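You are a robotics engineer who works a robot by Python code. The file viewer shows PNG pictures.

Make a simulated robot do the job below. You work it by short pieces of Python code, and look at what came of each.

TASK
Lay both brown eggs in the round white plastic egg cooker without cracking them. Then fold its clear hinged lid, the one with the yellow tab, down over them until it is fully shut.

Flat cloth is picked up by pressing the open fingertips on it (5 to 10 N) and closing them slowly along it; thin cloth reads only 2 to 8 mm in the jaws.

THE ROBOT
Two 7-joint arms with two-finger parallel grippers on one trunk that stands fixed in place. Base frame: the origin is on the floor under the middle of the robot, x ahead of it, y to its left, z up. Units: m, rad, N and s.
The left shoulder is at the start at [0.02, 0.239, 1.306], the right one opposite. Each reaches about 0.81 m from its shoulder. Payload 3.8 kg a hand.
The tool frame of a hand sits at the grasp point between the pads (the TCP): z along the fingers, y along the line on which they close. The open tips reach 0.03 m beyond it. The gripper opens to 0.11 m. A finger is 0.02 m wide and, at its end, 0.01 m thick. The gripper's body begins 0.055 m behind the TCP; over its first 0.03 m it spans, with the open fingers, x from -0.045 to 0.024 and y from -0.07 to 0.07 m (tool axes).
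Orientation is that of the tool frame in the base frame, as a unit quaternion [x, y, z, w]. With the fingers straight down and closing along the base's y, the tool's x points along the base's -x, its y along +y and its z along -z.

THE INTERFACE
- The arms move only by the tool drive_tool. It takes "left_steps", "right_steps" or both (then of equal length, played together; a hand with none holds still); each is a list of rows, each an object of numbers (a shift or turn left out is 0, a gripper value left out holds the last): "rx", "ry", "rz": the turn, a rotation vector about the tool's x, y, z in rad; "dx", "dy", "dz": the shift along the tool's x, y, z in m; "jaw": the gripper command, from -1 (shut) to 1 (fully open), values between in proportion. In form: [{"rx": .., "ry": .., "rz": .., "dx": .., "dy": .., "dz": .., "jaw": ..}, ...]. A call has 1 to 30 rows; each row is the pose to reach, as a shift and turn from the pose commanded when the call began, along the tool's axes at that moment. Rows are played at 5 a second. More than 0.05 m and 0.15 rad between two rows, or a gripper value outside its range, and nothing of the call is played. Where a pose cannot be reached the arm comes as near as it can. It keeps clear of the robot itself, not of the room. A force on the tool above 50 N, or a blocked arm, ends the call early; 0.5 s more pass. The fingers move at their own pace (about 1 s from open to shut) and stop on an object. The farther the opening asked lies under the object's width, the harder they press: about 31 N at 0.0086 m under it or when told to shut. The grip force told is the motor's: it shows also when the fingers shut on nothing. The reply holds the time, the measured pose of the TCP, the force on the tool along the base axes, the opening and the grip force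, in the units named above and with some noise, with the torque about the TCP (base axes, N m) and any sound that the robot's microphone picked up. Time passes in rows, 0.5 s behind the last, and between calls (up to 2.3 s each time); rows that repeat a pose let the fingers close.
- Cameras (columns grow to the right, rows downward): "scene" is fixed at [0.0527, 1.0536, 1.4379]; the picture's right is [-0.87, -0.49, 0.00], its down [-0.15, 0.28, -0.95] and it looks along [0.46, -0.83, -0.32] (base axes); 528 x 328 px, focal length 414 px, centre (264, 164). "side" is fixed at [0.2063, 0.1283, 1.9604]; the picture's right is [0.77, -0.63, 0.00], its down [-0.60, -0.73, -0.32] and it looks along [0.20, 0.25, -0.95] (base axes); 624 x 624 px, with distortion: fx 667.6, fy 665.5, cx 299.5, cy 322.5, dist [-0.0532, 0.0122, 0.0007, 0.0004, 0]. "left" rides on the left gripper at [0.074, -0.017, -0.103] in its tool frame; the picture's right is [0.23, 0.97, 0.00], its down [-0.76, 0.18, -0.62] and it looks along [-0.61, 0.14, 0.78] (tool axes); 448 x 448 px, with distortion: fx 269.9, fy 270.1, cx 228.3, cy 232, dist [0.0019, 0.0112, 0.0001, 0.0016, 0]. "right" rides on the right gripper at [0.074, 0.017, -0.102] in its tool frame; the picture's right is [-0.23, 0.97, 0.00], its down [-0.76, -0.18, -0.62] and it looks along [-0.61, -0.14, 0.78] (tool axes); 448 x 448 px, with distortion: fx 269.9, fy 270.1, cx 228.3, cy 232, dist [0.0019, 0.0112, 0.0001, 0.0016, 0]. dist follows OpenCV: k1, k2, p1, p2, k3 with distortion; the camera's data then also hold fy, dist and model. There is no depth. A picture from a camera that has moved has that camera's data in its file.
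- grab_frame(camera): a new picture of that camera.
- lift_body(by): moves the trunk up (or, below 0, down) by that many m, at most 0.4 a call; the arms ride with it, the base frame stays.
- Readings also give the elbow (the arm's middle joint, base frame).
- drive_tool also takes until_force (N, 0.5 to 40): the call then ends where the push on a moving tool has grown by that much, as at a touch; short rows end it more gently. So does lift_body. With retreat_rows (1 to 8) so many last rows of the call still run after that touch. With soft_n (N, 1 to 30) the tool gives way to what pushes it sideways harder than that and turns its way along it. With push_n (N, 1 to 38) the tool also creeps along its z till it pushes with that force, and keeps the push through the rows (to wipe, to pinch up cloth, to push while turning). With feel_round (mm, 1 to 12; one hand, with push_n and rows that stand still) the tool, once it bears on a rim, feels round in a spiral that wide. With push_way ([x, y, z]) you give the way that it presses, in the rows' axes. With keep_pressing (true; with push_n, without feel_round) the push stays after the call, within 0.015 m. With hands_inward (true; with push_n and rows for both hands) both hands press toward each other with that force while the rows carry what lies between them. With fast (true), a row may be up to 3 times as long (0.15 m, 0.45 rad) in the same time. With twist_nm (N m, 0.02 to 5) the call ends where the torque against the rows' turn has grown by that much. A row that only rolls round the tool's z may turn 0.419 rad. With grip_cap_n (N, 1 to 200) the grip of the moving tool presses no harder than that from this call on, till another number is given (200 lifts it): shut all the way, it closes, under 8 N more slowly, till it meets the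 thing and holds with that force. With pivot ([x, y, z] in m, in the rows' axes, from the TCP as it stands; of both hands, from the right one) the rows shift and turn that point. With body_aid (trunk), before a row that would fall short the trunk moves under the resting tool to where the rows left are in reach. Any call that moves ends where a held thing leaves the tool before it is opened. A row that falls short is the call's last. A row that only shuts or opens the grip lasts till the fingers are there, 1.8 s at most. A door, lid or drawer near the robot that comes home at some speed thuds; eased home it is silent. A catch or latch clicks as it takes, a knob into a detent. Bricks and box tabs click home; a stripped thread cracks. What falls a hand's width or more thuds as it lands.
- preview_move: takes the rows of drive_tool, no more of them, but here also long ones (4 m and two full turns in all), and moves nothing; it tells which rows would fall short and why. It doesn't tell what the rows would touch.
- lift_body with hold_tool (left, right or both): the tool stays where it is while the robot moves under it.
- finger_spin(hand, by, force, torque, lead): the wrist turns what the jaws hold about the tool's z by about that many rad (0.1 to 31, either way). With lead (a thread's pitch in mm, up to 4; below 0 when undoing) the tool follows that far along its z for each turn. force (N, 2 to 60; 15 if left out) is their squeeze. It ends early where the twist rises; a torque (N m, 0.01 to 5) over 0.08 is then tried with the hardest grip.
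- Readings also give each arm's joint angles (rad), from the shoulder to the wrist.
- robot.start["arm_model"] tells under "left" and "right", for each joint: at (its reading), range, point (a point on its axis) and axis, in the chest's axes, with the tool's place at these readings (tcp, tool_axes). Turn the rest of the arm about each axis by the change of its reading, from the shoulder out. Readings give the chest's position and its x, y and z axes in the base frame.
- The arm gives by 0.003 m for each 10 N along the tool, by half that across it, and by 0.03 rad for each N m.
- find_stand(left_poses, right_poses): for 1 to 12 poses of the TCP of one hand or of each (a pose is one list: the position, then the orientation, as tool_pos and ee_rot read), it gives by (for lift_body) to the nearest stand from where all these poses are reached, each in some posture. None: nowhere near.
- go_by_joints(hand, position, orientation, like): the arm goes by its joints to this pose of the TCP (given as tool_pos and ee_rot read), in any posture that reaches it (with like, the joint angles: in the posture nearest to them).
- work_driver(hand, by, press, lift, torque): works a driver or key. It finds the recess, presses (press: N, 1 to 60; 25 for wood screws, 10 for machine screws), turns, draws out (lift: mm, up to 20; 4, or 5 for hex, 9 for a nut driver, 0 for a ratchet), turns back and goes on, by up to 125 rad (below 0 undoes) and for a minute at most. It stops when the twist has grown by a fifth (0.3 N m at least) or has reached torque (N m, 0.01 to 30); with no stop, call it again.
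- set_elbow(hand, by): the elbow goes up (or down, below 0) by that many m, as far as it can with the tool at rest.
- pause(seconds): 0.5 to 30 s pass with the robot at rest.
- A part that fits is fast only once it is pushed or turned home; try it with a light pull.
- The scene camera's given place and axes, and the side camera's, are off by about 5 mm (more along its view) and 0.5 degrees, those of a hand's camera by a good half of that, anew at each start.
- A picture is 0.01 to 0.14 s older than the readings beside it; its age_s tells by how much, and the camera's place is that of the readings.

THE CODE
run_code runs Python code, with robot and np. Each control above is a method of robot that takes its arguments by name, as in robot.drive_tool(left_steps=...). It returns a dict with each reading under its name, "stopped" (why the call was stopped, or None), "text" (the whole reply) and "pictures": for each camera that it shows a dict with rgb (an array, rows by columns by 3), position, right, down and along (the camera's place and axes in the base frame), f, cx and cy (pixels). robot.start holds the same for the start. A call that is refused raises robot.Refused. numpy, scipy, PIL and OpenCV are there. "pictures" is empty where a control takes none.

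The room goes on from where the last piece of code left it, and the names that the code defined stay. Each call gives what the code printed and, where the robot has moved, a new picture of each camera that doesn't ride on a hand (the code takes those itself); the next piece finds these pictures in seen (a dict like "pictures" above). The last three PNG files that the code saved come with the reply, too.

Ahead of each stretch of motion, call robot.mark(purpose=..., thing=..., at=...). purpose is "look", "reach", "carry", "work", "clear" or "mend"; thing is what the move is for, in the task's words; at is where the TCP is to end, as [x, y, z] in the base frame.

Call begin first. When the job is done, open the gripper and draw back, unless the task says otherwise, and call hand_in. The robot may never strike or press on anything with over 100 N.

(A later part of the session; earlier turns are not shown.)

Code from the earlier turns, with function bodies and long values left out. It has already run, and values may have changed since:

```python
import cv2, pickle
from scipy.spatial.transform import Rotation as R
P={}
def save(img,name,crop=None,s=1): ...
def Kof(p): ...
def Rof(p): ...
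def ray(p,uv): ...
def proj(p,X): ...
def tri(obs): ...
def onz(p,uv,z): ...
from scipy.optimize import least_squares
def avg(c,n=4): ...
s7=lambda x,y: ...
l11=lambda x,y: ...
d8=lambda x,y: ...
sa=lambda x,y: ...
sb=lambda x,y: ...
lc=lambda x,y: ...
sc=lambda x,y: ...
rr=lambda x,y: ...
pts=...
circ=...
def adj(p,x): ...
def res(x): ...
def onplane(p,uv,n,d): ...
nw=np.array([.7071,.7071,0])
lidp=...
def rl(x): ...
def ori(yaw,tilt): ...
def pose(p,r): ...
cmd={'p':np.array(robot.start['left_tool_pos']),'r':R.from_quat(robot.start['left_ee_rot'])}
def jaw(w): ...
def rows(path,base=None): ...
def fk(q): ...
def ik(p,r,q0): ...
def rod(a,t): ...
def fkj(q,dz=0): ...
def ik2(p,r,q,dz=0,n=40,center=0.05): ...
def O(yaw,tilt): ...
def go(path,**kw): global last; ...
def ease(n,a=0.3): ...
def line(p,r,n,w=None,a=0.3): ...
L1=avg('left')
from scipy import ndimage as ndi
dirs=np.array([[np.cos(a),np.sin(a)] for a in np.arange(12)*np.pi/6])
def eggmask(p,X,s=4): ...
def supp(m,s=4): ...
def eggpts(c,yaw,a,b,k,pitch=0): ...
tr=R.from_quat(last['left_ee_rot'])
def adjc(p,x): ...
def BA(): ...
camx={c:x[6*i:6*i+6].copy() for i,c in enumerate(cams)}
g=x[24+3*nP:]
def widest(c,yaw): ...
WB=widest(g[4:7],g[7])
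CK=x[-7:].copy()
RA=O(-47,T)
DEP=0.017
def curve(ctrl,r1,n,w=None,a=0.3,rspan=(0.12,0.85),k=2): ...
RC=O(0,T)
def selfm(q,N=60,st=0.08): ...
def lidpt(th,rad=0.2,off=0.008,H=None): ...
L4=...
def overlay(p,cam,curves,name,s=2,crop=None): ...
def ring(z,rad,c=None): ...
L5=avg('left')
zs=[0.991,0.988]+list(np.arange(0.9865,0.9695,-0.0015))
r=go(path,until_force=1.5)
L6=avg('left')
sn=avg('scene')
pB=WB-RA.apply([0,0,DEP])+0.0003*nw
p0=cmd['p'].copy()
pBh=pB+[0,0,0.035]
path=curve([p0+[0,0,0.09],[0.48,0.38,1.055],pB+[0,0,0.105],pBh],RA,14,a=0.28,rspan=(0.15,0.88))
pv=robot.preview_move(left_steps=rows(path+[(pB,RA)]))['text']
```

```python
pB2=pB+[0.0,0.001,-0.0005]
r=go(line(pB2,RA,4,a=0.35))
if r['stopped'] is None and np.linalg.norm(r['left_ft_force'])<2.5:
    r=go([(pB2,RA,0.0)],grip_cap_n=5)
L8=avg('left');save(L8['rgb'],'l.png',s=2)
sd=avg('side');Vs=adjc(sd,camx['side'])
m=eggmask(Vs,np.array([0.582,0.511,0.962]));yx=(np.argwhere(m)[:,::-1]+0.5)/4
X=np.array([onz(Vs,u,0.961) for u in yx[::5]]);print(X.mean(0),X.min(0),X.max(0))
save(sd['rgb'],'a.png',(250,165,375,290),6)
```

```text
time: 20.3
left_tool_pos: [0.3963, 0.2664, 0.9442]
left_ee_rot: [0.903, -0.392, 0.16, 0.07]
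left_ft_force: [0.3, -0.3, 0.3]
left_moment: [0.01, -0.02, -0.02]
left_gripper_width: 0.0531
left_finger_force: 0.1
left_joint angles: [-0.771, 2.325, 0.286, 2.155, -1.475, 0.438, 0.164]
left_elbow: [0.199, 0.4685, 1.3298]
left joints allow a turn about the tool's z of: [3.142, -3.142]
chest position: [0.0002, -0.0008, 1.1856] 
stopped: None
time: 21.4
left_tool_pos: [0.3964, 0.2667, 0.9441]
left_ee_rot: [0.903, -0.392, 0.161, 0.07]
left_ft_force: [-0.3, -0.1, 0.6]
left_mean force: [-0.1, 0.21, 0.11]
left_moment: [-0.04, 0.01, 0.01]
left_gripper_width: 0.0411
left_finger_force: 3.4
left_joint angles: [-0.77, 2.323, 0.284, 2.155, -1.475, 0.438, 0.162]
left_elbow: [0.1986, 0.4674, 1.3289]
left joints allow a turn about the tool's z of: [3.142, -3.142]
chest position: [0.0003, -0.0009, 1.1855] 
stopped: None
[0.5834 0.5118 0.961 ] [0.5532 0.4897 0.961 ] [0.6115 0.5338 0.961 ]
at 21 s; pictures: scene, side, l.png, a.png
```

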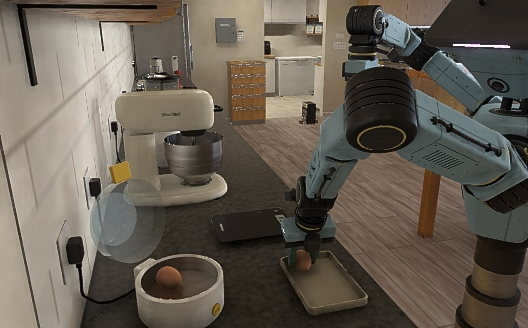

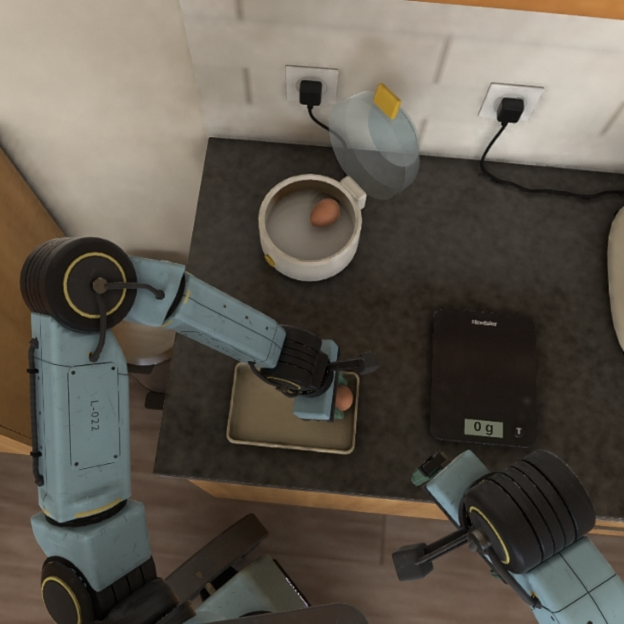

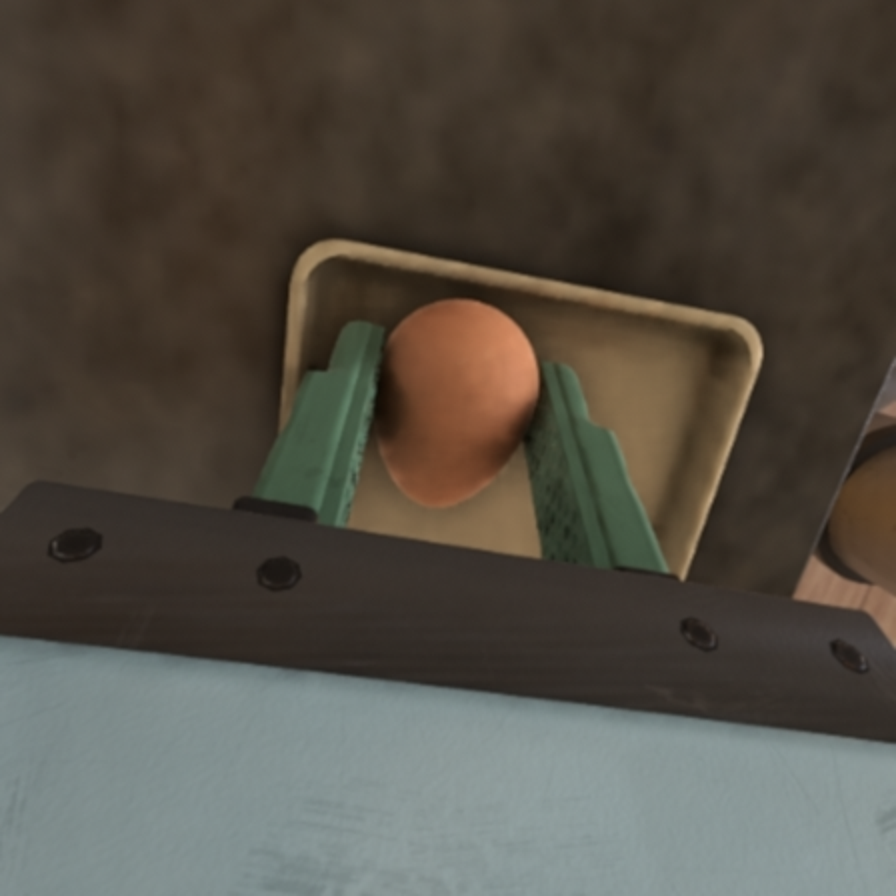

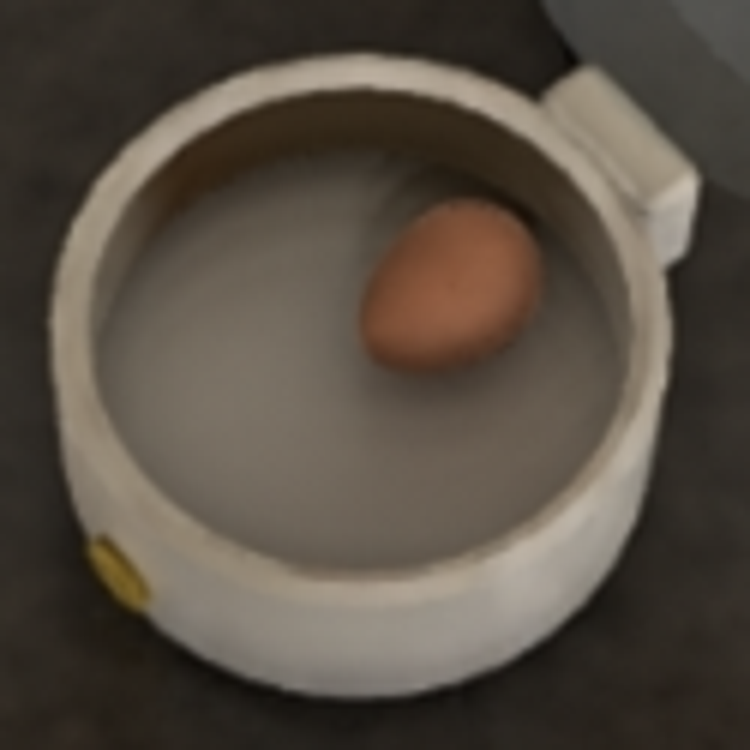

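```python
pn=np.array([0.512,0.514,0.991])
path=curve([pB2+[0,0,0.105],[0.455,0.39,1.06],[pn[0],pn[1],1.065],pn+[0,0,0.02],pn],RC,17,rspan=(0.15,0.8))
for e in path:print(e[0])
pv=robot.preview_move(left_steps=rows(path+[(pn-[0,0,0.02],RC)]))['text'];print(pv)
if 'every row' in pv:
    robot.mark(purpose='carry',thing='second brown egg',at=[0.513,0.513,0.979])
    r=go(path);L9=avg('left');save(L9['rgb'],'l.png',s=2)
    sn=avg('scene');save(np.clip(sn['rgb']*1.4,0,255),'a.png',(110,210,240,328),7)
```

```text
[0.3952 0.2688 0.9455]
[0.3953 0.269  0.9556]
[0.3959 0.2702 0.9723]
[0.3977 0.274  0.9955]
[0.4028 0.2843 1.0233]
[0.4137 0.3064 1.0464]
[0.4284 0.3361 1.0543]
[0.4433 0.3668 1.0572]
[0.4581 0.3976 1.0595]
[0.4727 0.4286 1.0614]
[0.487  0.4596 1.0627]
[0.5012 0.4906 1.06  ]
[0.5115 0.5129 1.0446]
[0.512  0.514  1.0212]
[0.512  0.514  1.0044]
[0.512  0.514  0.9944]
[0.512 0.514 0.991]
every row is in reach
time: 25.1
left_tool_pos: [0.5135, 0.5133, 0.9896]
left_ee_rot: [0.985, -0.001, 0.172, 0.0]
left_ft_force: [-0.3, -0.1, -0.2]
left_moment: [-0.02, 0.0, 0.0]
left_gripper_width: 0.0411
left_finger_force: 4.0
left_joint angles: [-0.81, 2.187, 0.272, 1.419, -1.016, 0.724, 0.045]
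left_elbow: [0.182, 0.4959, 1.298]
left joints allow a turn about the tool's z of: [3.142, -3.491]
chest position: [0.0004, -0.0008, 1.1856] 
stopped: None
at 25 s; pictures: scene, side, l.png, a.png
```

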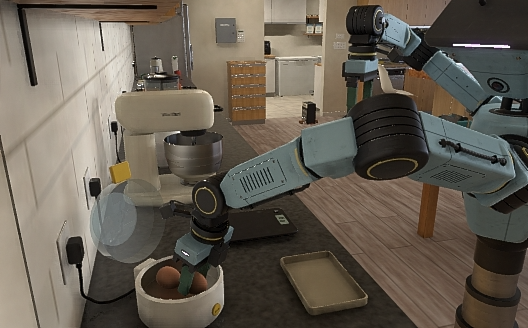

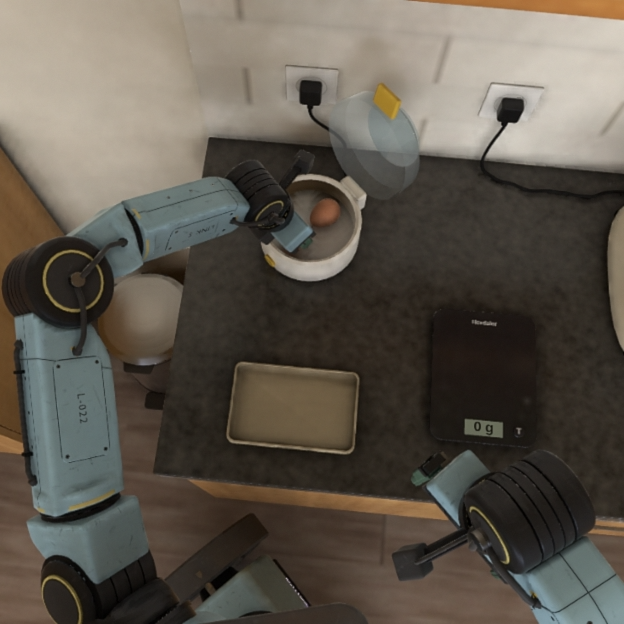

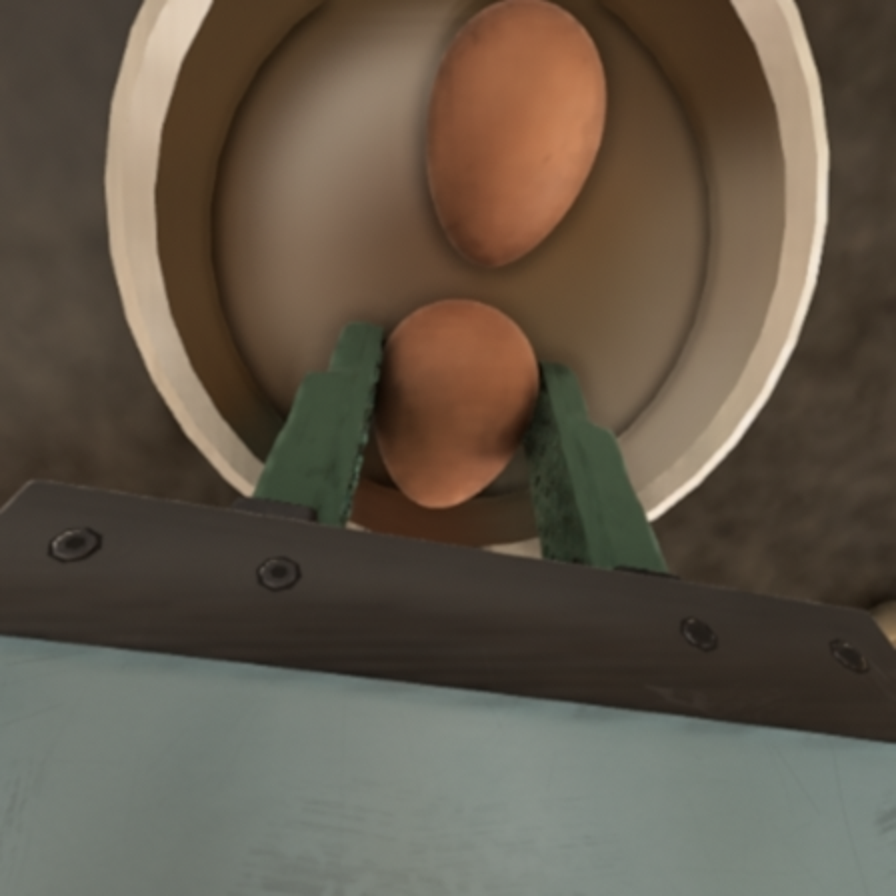

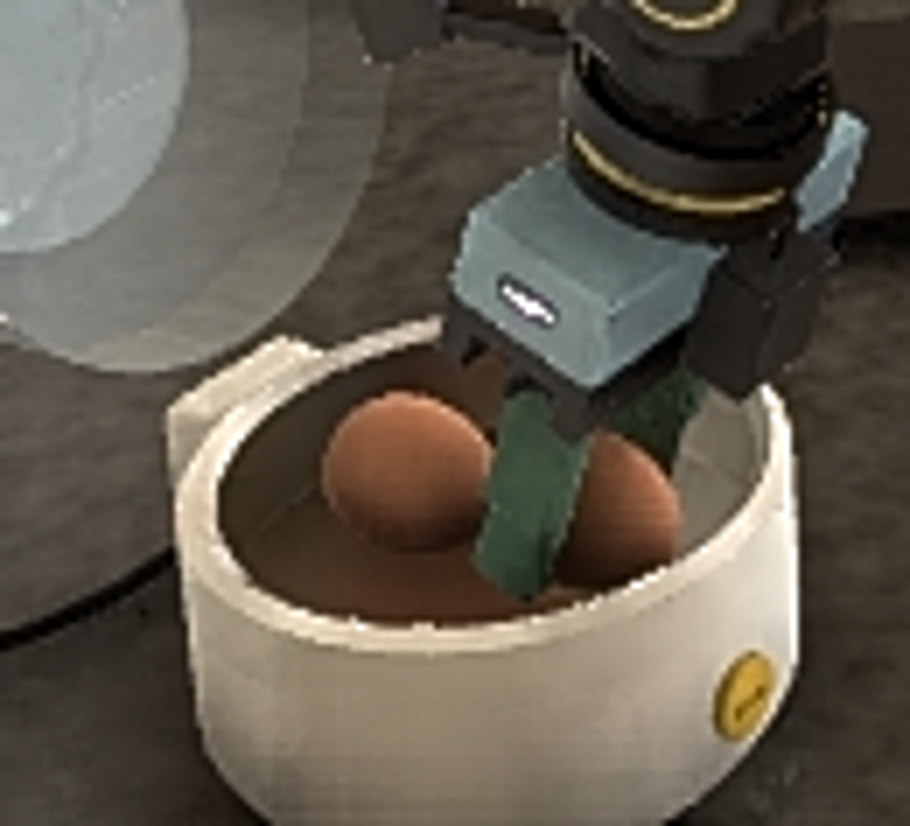

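```python
zs=[0.988]+list(np.arange(0.986,0.9735,-0.0015))
r=go([([0.512,0.514,z],RC) for z in zs],until_force=1.5)
L10=avg('left');save(L10['rgb'],'l.png',s=2)
```

```text
time: 27.4
left_tool_pos: [0.5128, 0.5125, 0.9803]
left_ee_rot: [0.985, -0.001, 0.172, 0.0]
left_ft_force: [-0.6, 0.3, -0.1]
left_moment: [0.01, -0.01, -0.02]
left_gripper_width: 0.0411
left_finger_force: 3.3
left_joint angles: [-0.838, 2.187, 0.276, 1.415, -1.016, 0.7, 0.045]
left_elbow: [0.1824, 0.4958, 1.2973]
left joints allow a turn about the tool's z of: [3.142, -3.491]
chest position: [0.0003, -0.0009, 1.1856]
stopped in row 9 (left hand): the force on the tool changed by as much as was asked; the commanded pose now lies on the row's line, as far along as the tool got 
stopped: stopped in row 9 (left hand): the force on the tool changed by as much as was asked; the commanded pose now lies on the row's line, as far along as the tool got
at 27 s; pictures: scene, side, l.png
```

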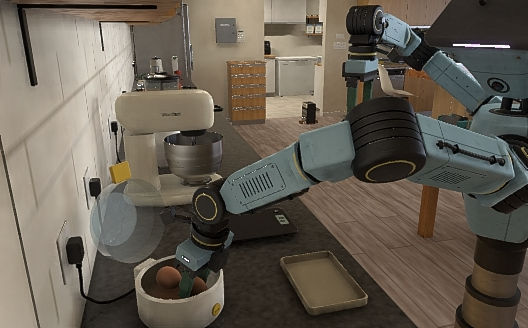

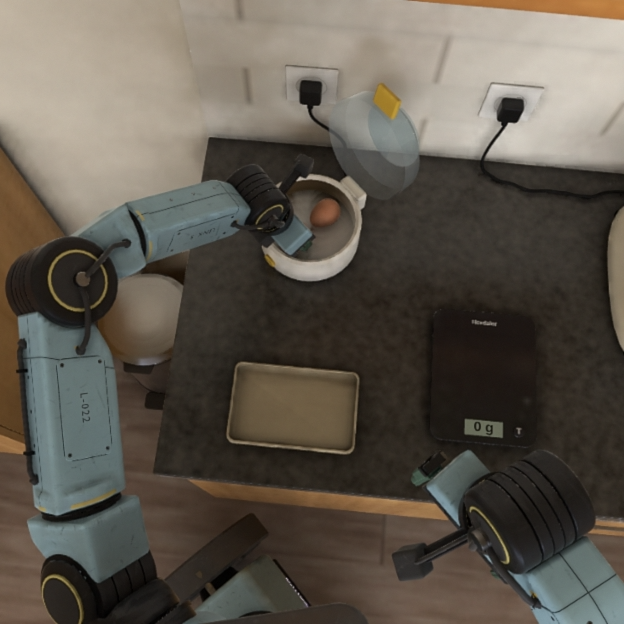

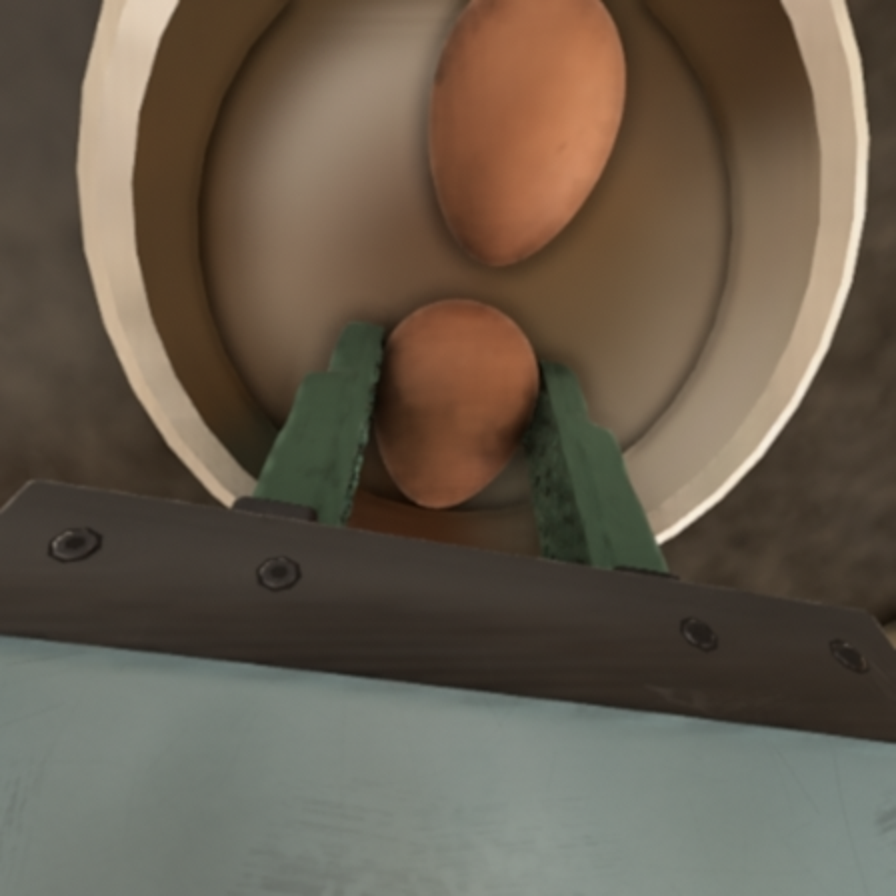

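```python
VV={'scene':adjc(P['scene'],camx['scene']),'side':adjc(P['side'],camx['side'])}
for n_,p in dict(L4=L4,L5=L5,L6=L6,L9=L9,L10=L10).items():VV[n_]=adjc(p,camx['left'])
h2=lambda n_,l:[(n_,(a/2,b/2)) for a,b in l]
lidp2=lidp+h2('L4',[(160,0),(230,90),(310,152),(400,191),(520,215),(620,221),(750,208)])+h2('L5',[(240,0),(320,52),(398,90),(610,152),(750,160),(880,152)])+h2('L6',[(293,0),(395,58),(633,130),(780,139),(890,134)])
def rl(x):
    c=x[:3];a=x[3];yaw=x[5];Rl=R.from_euler('ZY',[yaw,a]);t=np.linspace(0,2*np.pi,1500)
    C=Rl.apply(np.c_[np.cos(t),np.sin(t),0*t]*x[4])+c;r=[]
    for cam,uv in lidp2:
        o,v=ray(VV[cam],uv);n=Rl.apply([0,0,1]);X=o+v*(n@(c-o))/(n@v)
        r.append(np.sign(np.linalg.norm(X-c)-x[4])*np.linalg.norm(np.cross(C-o,v),axis=1).min())
    return np.r_[np.array(r)*1000,yaw/0.05]
s=least_squares(rl,[0.661,0.513,1.071,1.76,0.085,0],x_scale=[.01,.01,.01,.1,.01,.1],diff_step=1e-4);print(s.x,np.degrees(s.x[[3,5]]),np.std(s.fun));LID=s.x
rim=h2('L4',[(240,395),(420,222),(300,268),(560,312)])+h2('L5',[(106,460),(420,176),(715,460),(200,262),(650,285)])+h2('L6',[(68,470),(400,161),(747,470),(180,258)])+h2('L9',[(106,180),(829,170),(175,420),(750,425)])+h2('L10',[(78,170),(870,150)])+circ['outer']
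VV['left']=adjc(P['left'],camx['left'])
def rr2(x): return [1000*(np.linalg.norm(onz(VV[c],uv,x[2])[:2]-x[:2])-x[3]) for c,uv in rim]
s=least_squares(rr2,[0.55,0.513,0.975,0.085]);print(s.x,np.std(s.fun));RIM=s.x
for o in ([('L4',(204,85)),('L5',(204,34.5)),('L6',(203,19)),d8(790,88),s7(380,832)],[('L4',(259,97.5)),('L5',(305,61)),('L6',(317,51)),d8(932,235),s7(495,757)]):
    print(tri([(VV[c],uv) for c,uv in o]))
for k,o in {'TL':[sa(700,78),s7(224,122)],'TR':[sa(788,168),s7(338,85)],'BL':[sa(668,152),s7(250,235)],'BR':[sa(758,248),s7(358,192)],'C':pts['tabC']}.items(): print(k,*tri([(VV[c],uv) for c,uv in o]))
for gap in (0,0.002):
    a=LID[3];M=np.array([[np.cos(a),np.sin(a)],[-np.sin(a),np.cos(a)]]);c0=np.array([RIM[0],RIM[2]+gap])
    print('hinge',np.linalg.solve(np.eye(2)-M,LID[[0,2]]-M@c0))
```

```text
[ 0.6605  0.5137  1.0715  1.7525  0.0852 -0.011 ] [100.413   -0.6311] 1.0210965978090667
[0.5514 0.5132 0.977  0.0847] 1.1643437163101393
(array([0.6552, 0.5363, 0.9729]), [0.6, 1.2, 0.7, 0.4, 1.0])
(array([0.6552, 0.4888, 0.974 ]), [1.3, 1.4, 0.9, 1.4, 1.0])
TL [0.6903 0.532  1.1854] [0.3, 0.3]
TR [0.688  0.493  1.1861] [0.1, 0.1]
BL [0.6839 0.5338 1.1541] [0.6, 0.6]
BR [0.6831 0.4935 1.154 ] [0.5, 0.5]
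C [0.6899 0.5138 1.1696] [0.6, 0.6]
hinge [0.6453 0.9788]
hinge [0.6445 0.9798]
at 27 s; pictures: none, as the robot has not moved
```

```python
cmd['p']=np.array([0.512,0.514,0.980]);cmd['r']=RC
p0=cmd['p'].copy();TL=50;RT=O(0,TL);DT=0.021
tabg=np.array([0.6905,0.5135,1.1735])
ptab=tabg-RT.apply([0,0,DT]);ppre=ptab+[-0.04,0,0.015]
path=curve([p0+[0,0,0.10],[0.56,0.514,1.19],ppre],RT,12,w=lambda s:0.053 if s<0.25 else 0.066,rspan=(0.2,1.0))
for e in path:print(e[0])
pv=robot.preview_move(left_steps=rows(path+[(ptab,RT)]))['text'];print(pv)
if 'every row' in pv:
    robot.mark(purpose='clear',thing='second brown egg',at=list(map(float,p0)))
    go([(p0,RC,0.053)])
    robot.mark(purpose='reach',thing='yellow tab of the clear hinged lid',at=list(map(float,ptab)))
    go(path);L11=avg('left')
    u=np.array([0.184,0,0.983]);nn=np.array([0.983,0,-0.184]);tc=np.array([0.6899,0.5135,1.1696])
    tabbox=np.array([tc+a*u*0.0175+b*np.array([0,0.0225,0])+c*nn*0.005 for a in np.linspace(-1,1,9) for b in np.linspace(-1,1,9) for c in(-1,1) if abs(a)==1 or abs(b)==1])
    overlay(L11,'left',[tabbox],'l.png');print(ppre)
```

```text
[0.512  0.514  0.9847]
[0.5122 0.514  0.9987]
[0.5132 0.514  1.022 ]
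[0.516  0.514  1.0538]
[0.5213 0.514  1.087 ]
[0.53   0.514  1.1195]
[0.544 0.514 1.15 ]
[0.5665 0.5139 1.1748]
[0.594  0.5138 1.1908]
[0.6161 0.5136 1.1982]
[0.6298 0.5135 1.2012]
[0.6344 0.5135 1.202 ]
every row is in reach
time: 27.9
left_tool_pos: [0.5125, 0.512, 0.9788]
left_ee_rot: [0.985, -0.001, 0.172, 0.0]
left_ft_force: [0.1, -0.3, 0.1]
left_mean force: [0.45, -0.01, 0.0]
left_moment: [-0.02, -0.04, 0.03]
left_gripper_width: 0.0535
left_finger_force: 0.1
left_joint angles: [-0.833, 2.187, 0.271, 1.422, -1.019, 0.698, 0.049]
left_elbow: [0.1824, 0.4958, 1.2973]
left joints allow a turn about the tool's z of: [3.142, -3.491]
chest position: [0.0003, -0.0009, 1.1856] 
stopped: None
time: 30.8
left_tool_pos: [0.6365, 0.5103, 1.2016]
left_ee_rot: [0.907, -0.002, 0.422, 0.001]
left_ft_force: [0.4, -0.2, -0.6]
left_moment: [0.0, 0.02, 0.04]
left_gripper_width: 0.0659
left_finger_force: 0.1
left_joint angles: [-0.768, 2.292, 0.522, 1.091, -0.878, 0.623, -0.103]
left_elbow: [0.1934, 0.4707, 1.3292]
left joints allow a turn about the tool's z of: [2.967, -3.491]
chest position: [0.0002, -0.0009, 1.1856] 
stopped: None
[0.6344 0.5135 1.202 ]
at 31 s; pictures: scene, side, l.png
```

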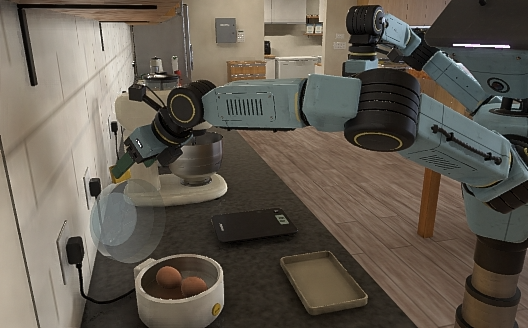

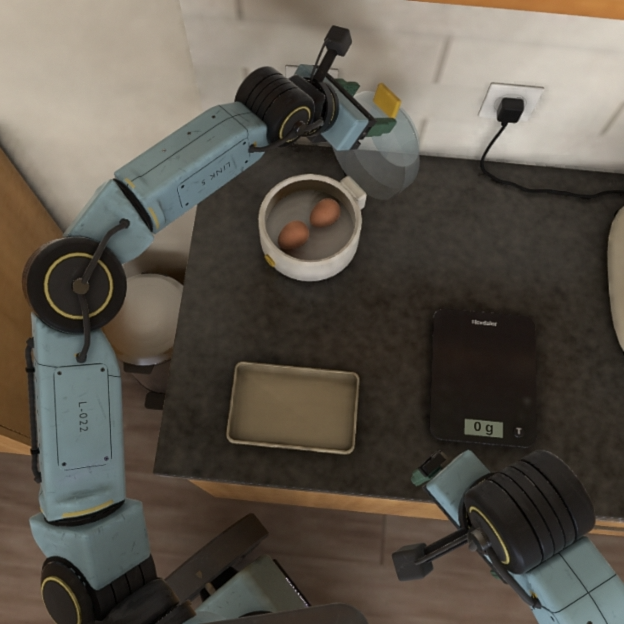

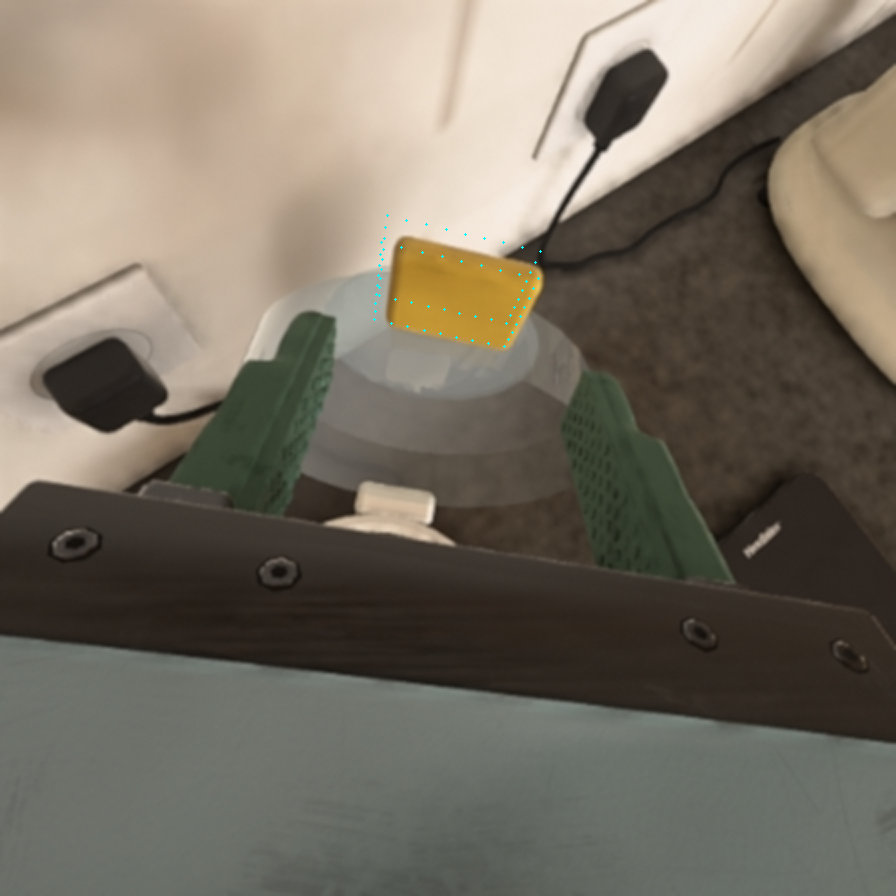

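```python
VV['L11']=adjc(L11,camx['left'])
def tabmask(p,X,s=4):
    im=cv2.resize(np.asarray(p['rgb'],np.float32),None,fx=s,fy=s,interpolation=cv2.INTER_CUBIC)
    f=(im[...,1]-im[...,2])/(im[...,1]+10);u,v=(proj(p,X)[0]*s).astype(int)
    m=ndi.binary_opening(f>0.42,iterations=2);lab,_=ndi.label(m);return ndi.binary_fill_holes(lab==lab[v,u])
ST={k:supp(tabmask(VV[k],tc)) for k in('scene','side','L11')}
cor=np.array([[a,b,c] for a in(-1,1) for b in(-1,1) for c in(-1,1)])
def rt_(x):
    X=x[:3]+(cor*(x[3:6]/2-0.002))@np.array([u,[0,1,0],nn]);r=[]
    for k,sv in ST.items():
        V=VV[k];d=(x[:3]-V['position'])@V['along'];r+=list(((proj(V,X)@dirs.T).max(0)-sv)*d/V['f']*1000+2)
    return r
s=least_squares(rt_,np.r_[tc,0.035,0.043,0.008]);print(s.x,np.std(s.fun));TAB=s.x
print(tri([(VV['L11'],(180,240.5)),(VV['L6'],(203,19)),(VV['scene'],s7(380,832)[1])]))
```

```text
[0.6888 0.5125 1.1697 0.0325 0.0414 0.0064] 1.3929109305992533
(array([0.6544, 0.5364, 0.973 ]), [0.3, 0.7, 0.5])
at 31 s; pictures: none, as the robot has not moved
```

```python
tabg=np.array([0.6895,0.5125,1.1735]);DT=0.020
ptab=tabg-RT.apply([0,0,DT]);err=np.array([0.002,-0.003,0.0])
r=go(line(ptab-err,RT,4,a=0.35));print(ptab)
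L12=avg('left');save(L12['rgb'],'l.png',(130,120,330,280),5)
```

```text
time: 31.9
left_tool_pos: [0.6731, 0.5142, 1.1856]
left_ee_rot: [0.907, -0.001, 0.421, 0.002]
left_ft_force: [-0.1, 0.3, -0.1]
left_moment: [-0.01, 0.01, -0.02]
left_gripper_width: 0.0659
left_finger_force: 0.1
left_joint angles: [-0.976, 2.377, 0.649, 0.836, -0.764, 0.67, -0.236]
left_elbow: [0.236, 0.4489, 1.3046]
left joints allow a turn about the tool's z of: [2.793, -3.491]
chest position: [0.0004, -0.0008, 1.1856] 
stopped: None
[0.6742 0.5125 1.1864]
at 32 s; pictures: scene, side, l.png
```

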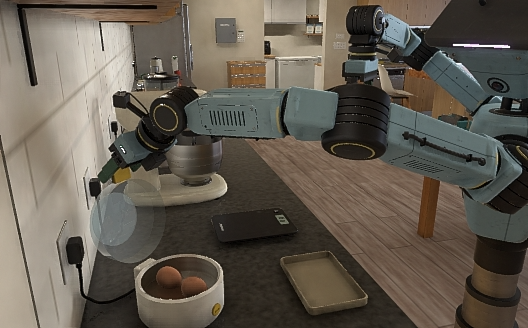

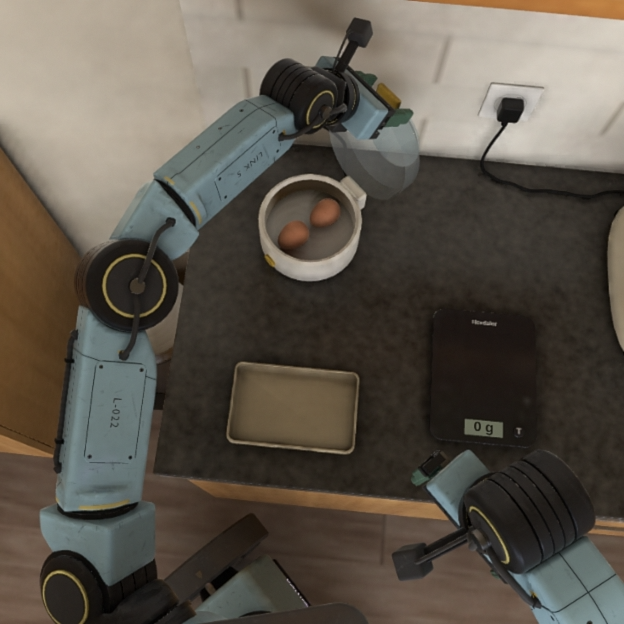

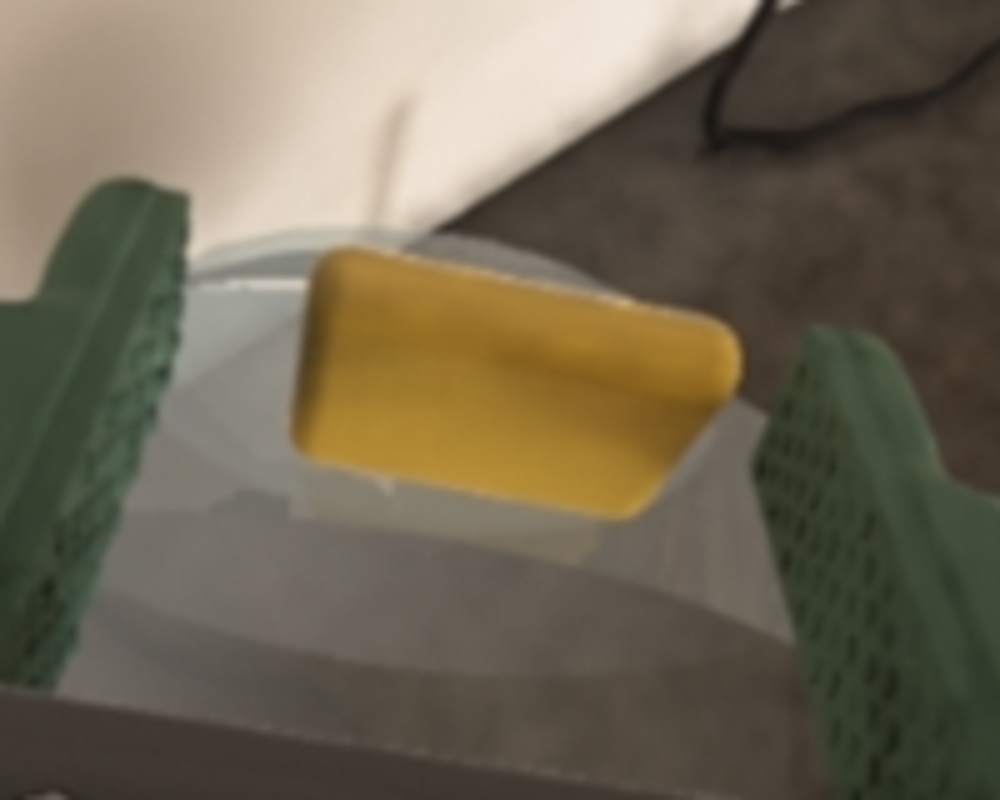

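```python
def toolpose(p):
    Rc=Rof(p);Rt=Rc@RCT.T;return p['position']-Rt@PCT,Rt
RCT=tr.as_matrix().T@Rof(L1);PCT=np.array([0.074,-0.017,-0.103])
V=adjc(L12,camx['left']);tpp,Rt=toolpose(L12);print(tpp)
c5=lambda a,b:(130+a/5,120+b/5)
for nm,uv in [('fingerL',c5(190,197)),('fingerR',c5(806,327))]:
    X=onplane(V,uv,Rt[:,2],Rt[:,2]@tpp+0.03);print(nm,(X-tpp)@Rt)
for nm,uv in [('tabL',c5(306,305)),('tabR',c5(742,375)),('tabtopmid',c5(520,325))]:
    X=onplane(V,uv,u,u@TAB[:3]+0.015);print(nm,(X-tpp)@Rt,X)
for nm,uv in [('tabL',c5(292,430)),('tabR',c5(655,500))]:
    X=onplane(V,uv,u,u@TAB[:3]-0.015);print(nm,(X-tpp)@Rt,X)
```

```text
[0.6737 0.5131 1.1852]
fingerL [ 0.0088 -0.0344  0.03  ]
fingerR [0.0088 0.034  0.03  ]
tabL [ 0.0094 -0.0201  0.0113] [0.6886 0.5331 1.185 ]
tabR [0.0104 0.0235 0.0133] [0.6904 0.4895 1.1847]
tabtopmid [0.0107 0.0005 0.0137] [0.6911 0.5124 1.1845]
tabL [-0.0159 -0.02    0.0274] [0.6846 0.5328 1.1552]
tabR [-0.0161  0.0239  0.0275] [0.6842 0.4889 1.1553]
at 32 s; pictures: none, as the robot has not moved
```

```python
pg=cmd['p']+[0.001,-0.002,0.0005]
r=go([(pg,RT,0.052),(pg,RT,0.0)],grip_cap_n=4)
L13=avg('left');save(L13['rgb'],'l.png',(130,120,330,280),5);print(toolpose(L13)[0],pg)
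```

```text
time: 34.3
left_tool_pos: [0.6742, 0.5125, 1.1862]
left_ee_rot: [0.906, 0.001, 0.422, 0.0]
left_ft_force: [-0.7, 0.3, -0.3]
left_moment: [0.02, 0.01, 0.01]
left_gripper_width: 0.0438
left_finger_force: 3.3
left_joint angles: [-0.972, 2.382, 0.641, 0.841, -0.768, 0.661, -0.22]
left_elbow: [0.2342, 0.4498, 1.3032]
left joints allow a turn about the tool's z of: [2.793, -3.491]
chest position: [0.0003, -0.0009, 1.1856] 
stopped: None
[0.6746 0.5109 1.1864] [0.6732 0.5135 1.1869]
at 34 s; pictures: scene, side, l.png
```

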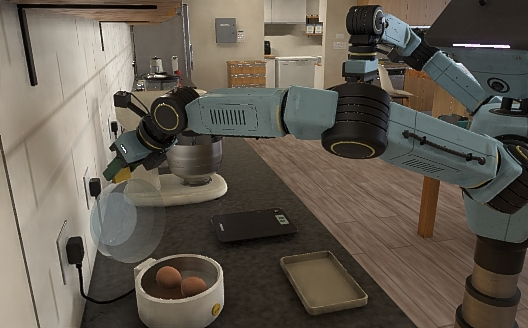

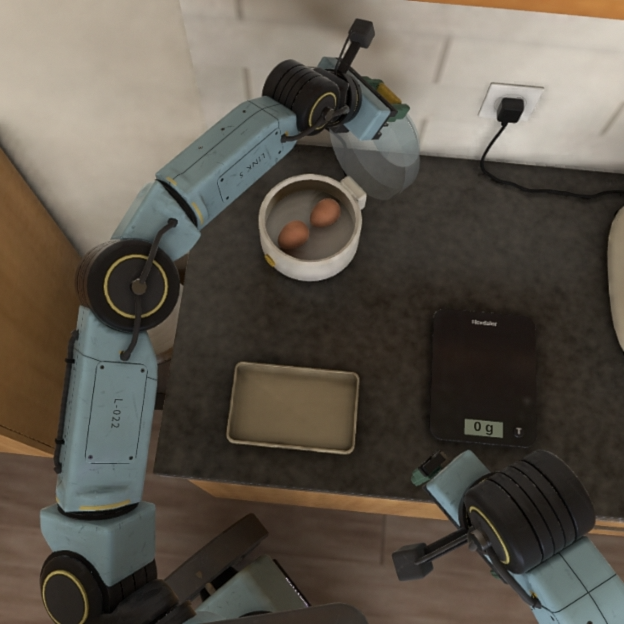

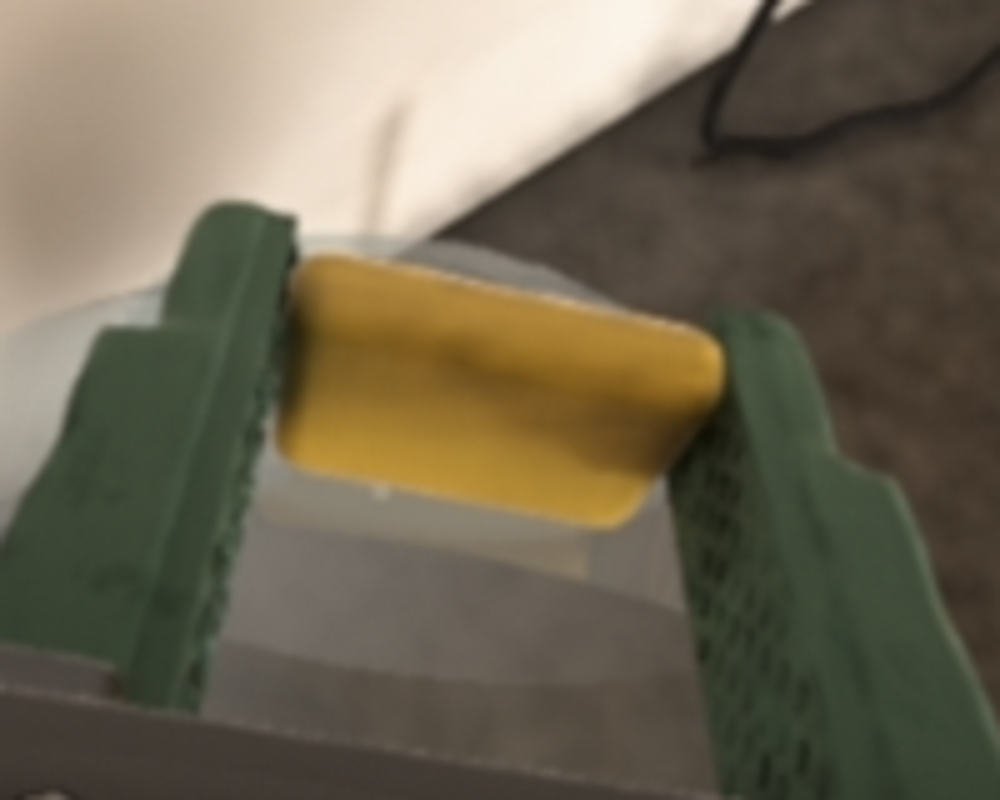

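```python
H=np.array([0.645,0.5125,0.978]);TH0=100.4
def arc(th):
    return H+R.from_euler('y',th-TH0,degrees=True).apply(tabg-H)+(pg-tabg)+[0,0.001*(TH0-th)/TH0,0]
print(arc(0),robot.preview_move(left_steps=rows([(arc(t),RT) for t in np.linspace(95,-2,20)]))['text'])
robot.mark(purpose='work',thing='clear hinged lid with the yellow tab',at=list(map(float,arc(0))))
r=go([(arc(TH0+(62-TH0)*s_),RT) for s_ in ease(10,0.25)]);print(cmd['p'])
L14=avg('left');save(L14['rgb'],'l.png',s=2)
sn=avg('scene');save(np.clip(sn['rgb']*1.4,0,255),'a.png',(80,130,250,328),5)
```

```text
[0.4284 0.5145 0.9998] every row is in reach
time: 36.6
left_tool_pos: [0.5424, 0.5123, 1.1713]
left_ee_rot: [0.905, 0.003, 0.425, 0.0]
left_ft_force: [-0.4, 2.6, 0.9]
left_moment: [-0.08, -0.07, -0.01]
left_gripper_width: 0.0442
left_finger_force: 4.1
left_joint angles: [-0.319, 2.117, 0.14, 1.581, -1.178, 0.497, 0.176]
left_elbow: [0.1012, 0.5117, 1.3398]
left joints allow a turn about the tool's z of: [3.142, -4.014]
chest position: [0.0004, 0.0, 1.1848] 
stopped: None
[0.5421 0.5139 1.1722]
at 37 s; pictures: scene, side, l.png, a.png
```

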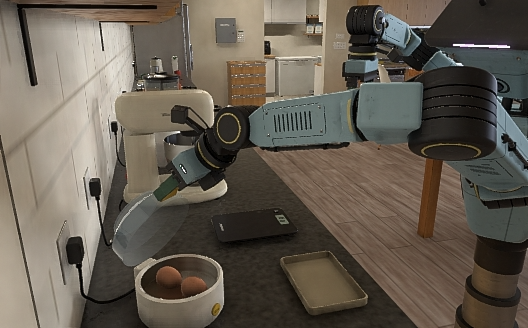

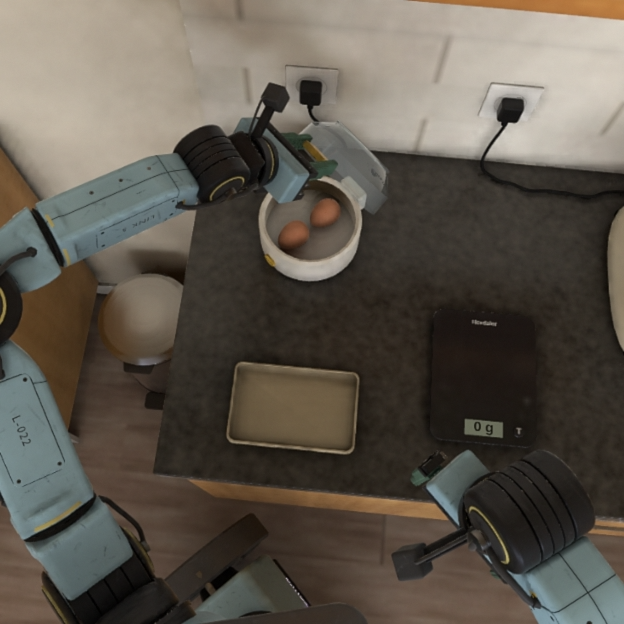

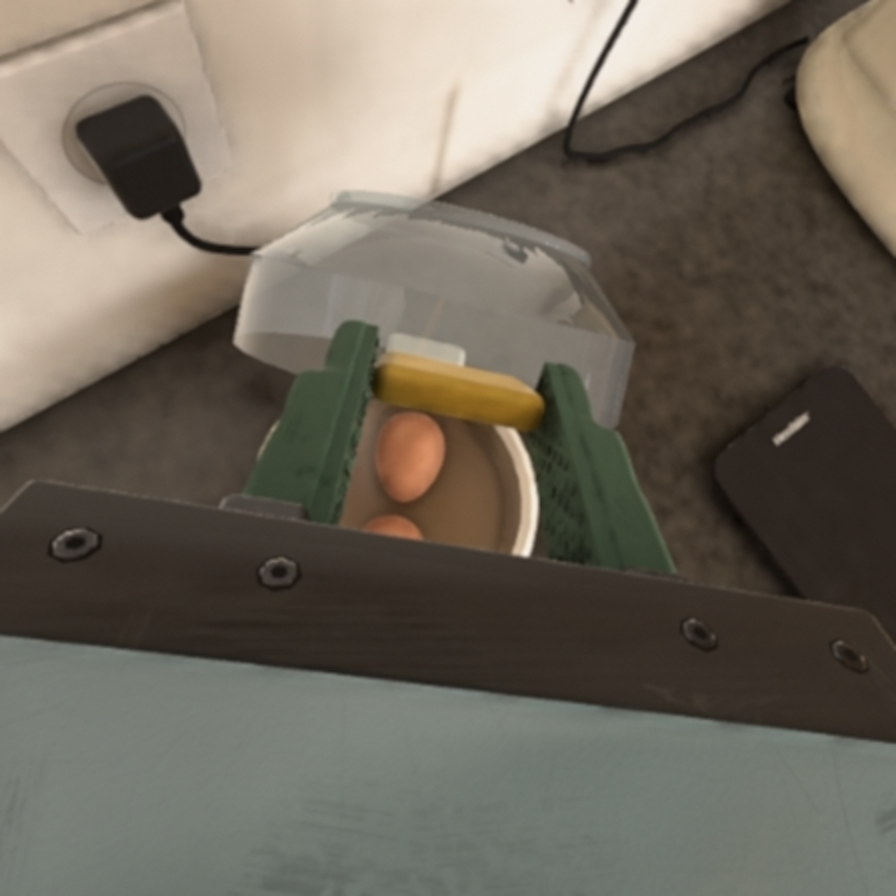

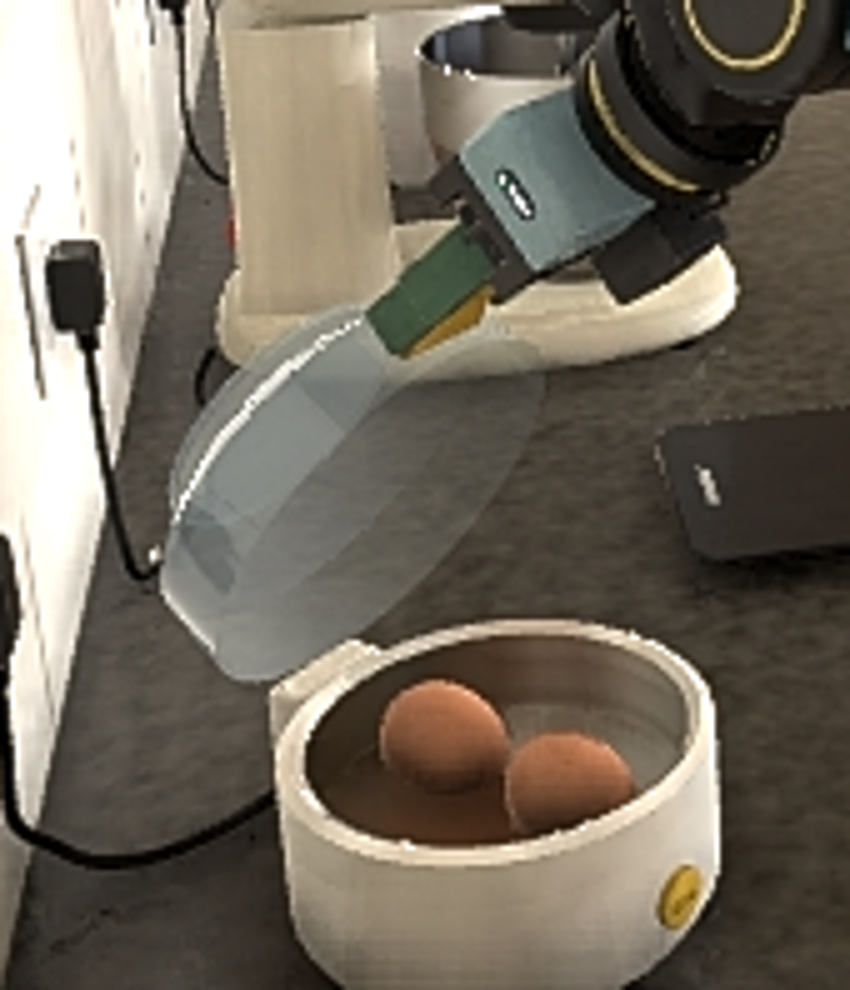

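```python
def arc2(th): return arc(th)+[0,0.0008+0.0012*(62-th)/62,0]
r=go([(arc2(62+(6-62)*s_),RT) for s_ in ease(14,0.25)]);print(cmd['p'])
L15=avg('left');save(L15['rgb'],'l.png',s=2)
sn=avg('scene');save(np.clip(sn['rgb']*1.4,0,255),'a.png',(115,215,275,328),7)
```

```text
time: 39.9
left_tool_pos: [0.429, 0.5158, 1.0195]
left_ee_rot: [0.907, 0.0, 0.422, 0.001]
left_ft_force: [-1.9, -0.2, -0.8]
left_moment: [-0.07, -0.04, -0.07]
left_gripper_width: 0.0442
left_finger_force: 4.5
left_joint angles: [0.265, 1.901, -0.677, 2.004, -2.107, 0.293, 0.82]
left_elbow: [0.0186, 0.5496, 1.2774]
left joints allow a turn about the tool's z of: [4.712, -2.443]
chest position: [-0.0005, -0.0002, 1.1865] 
stopped: None
[0.4303 0.5163 1.0207]
at 40 s; pictures: scene, side, l.png, a.png
```

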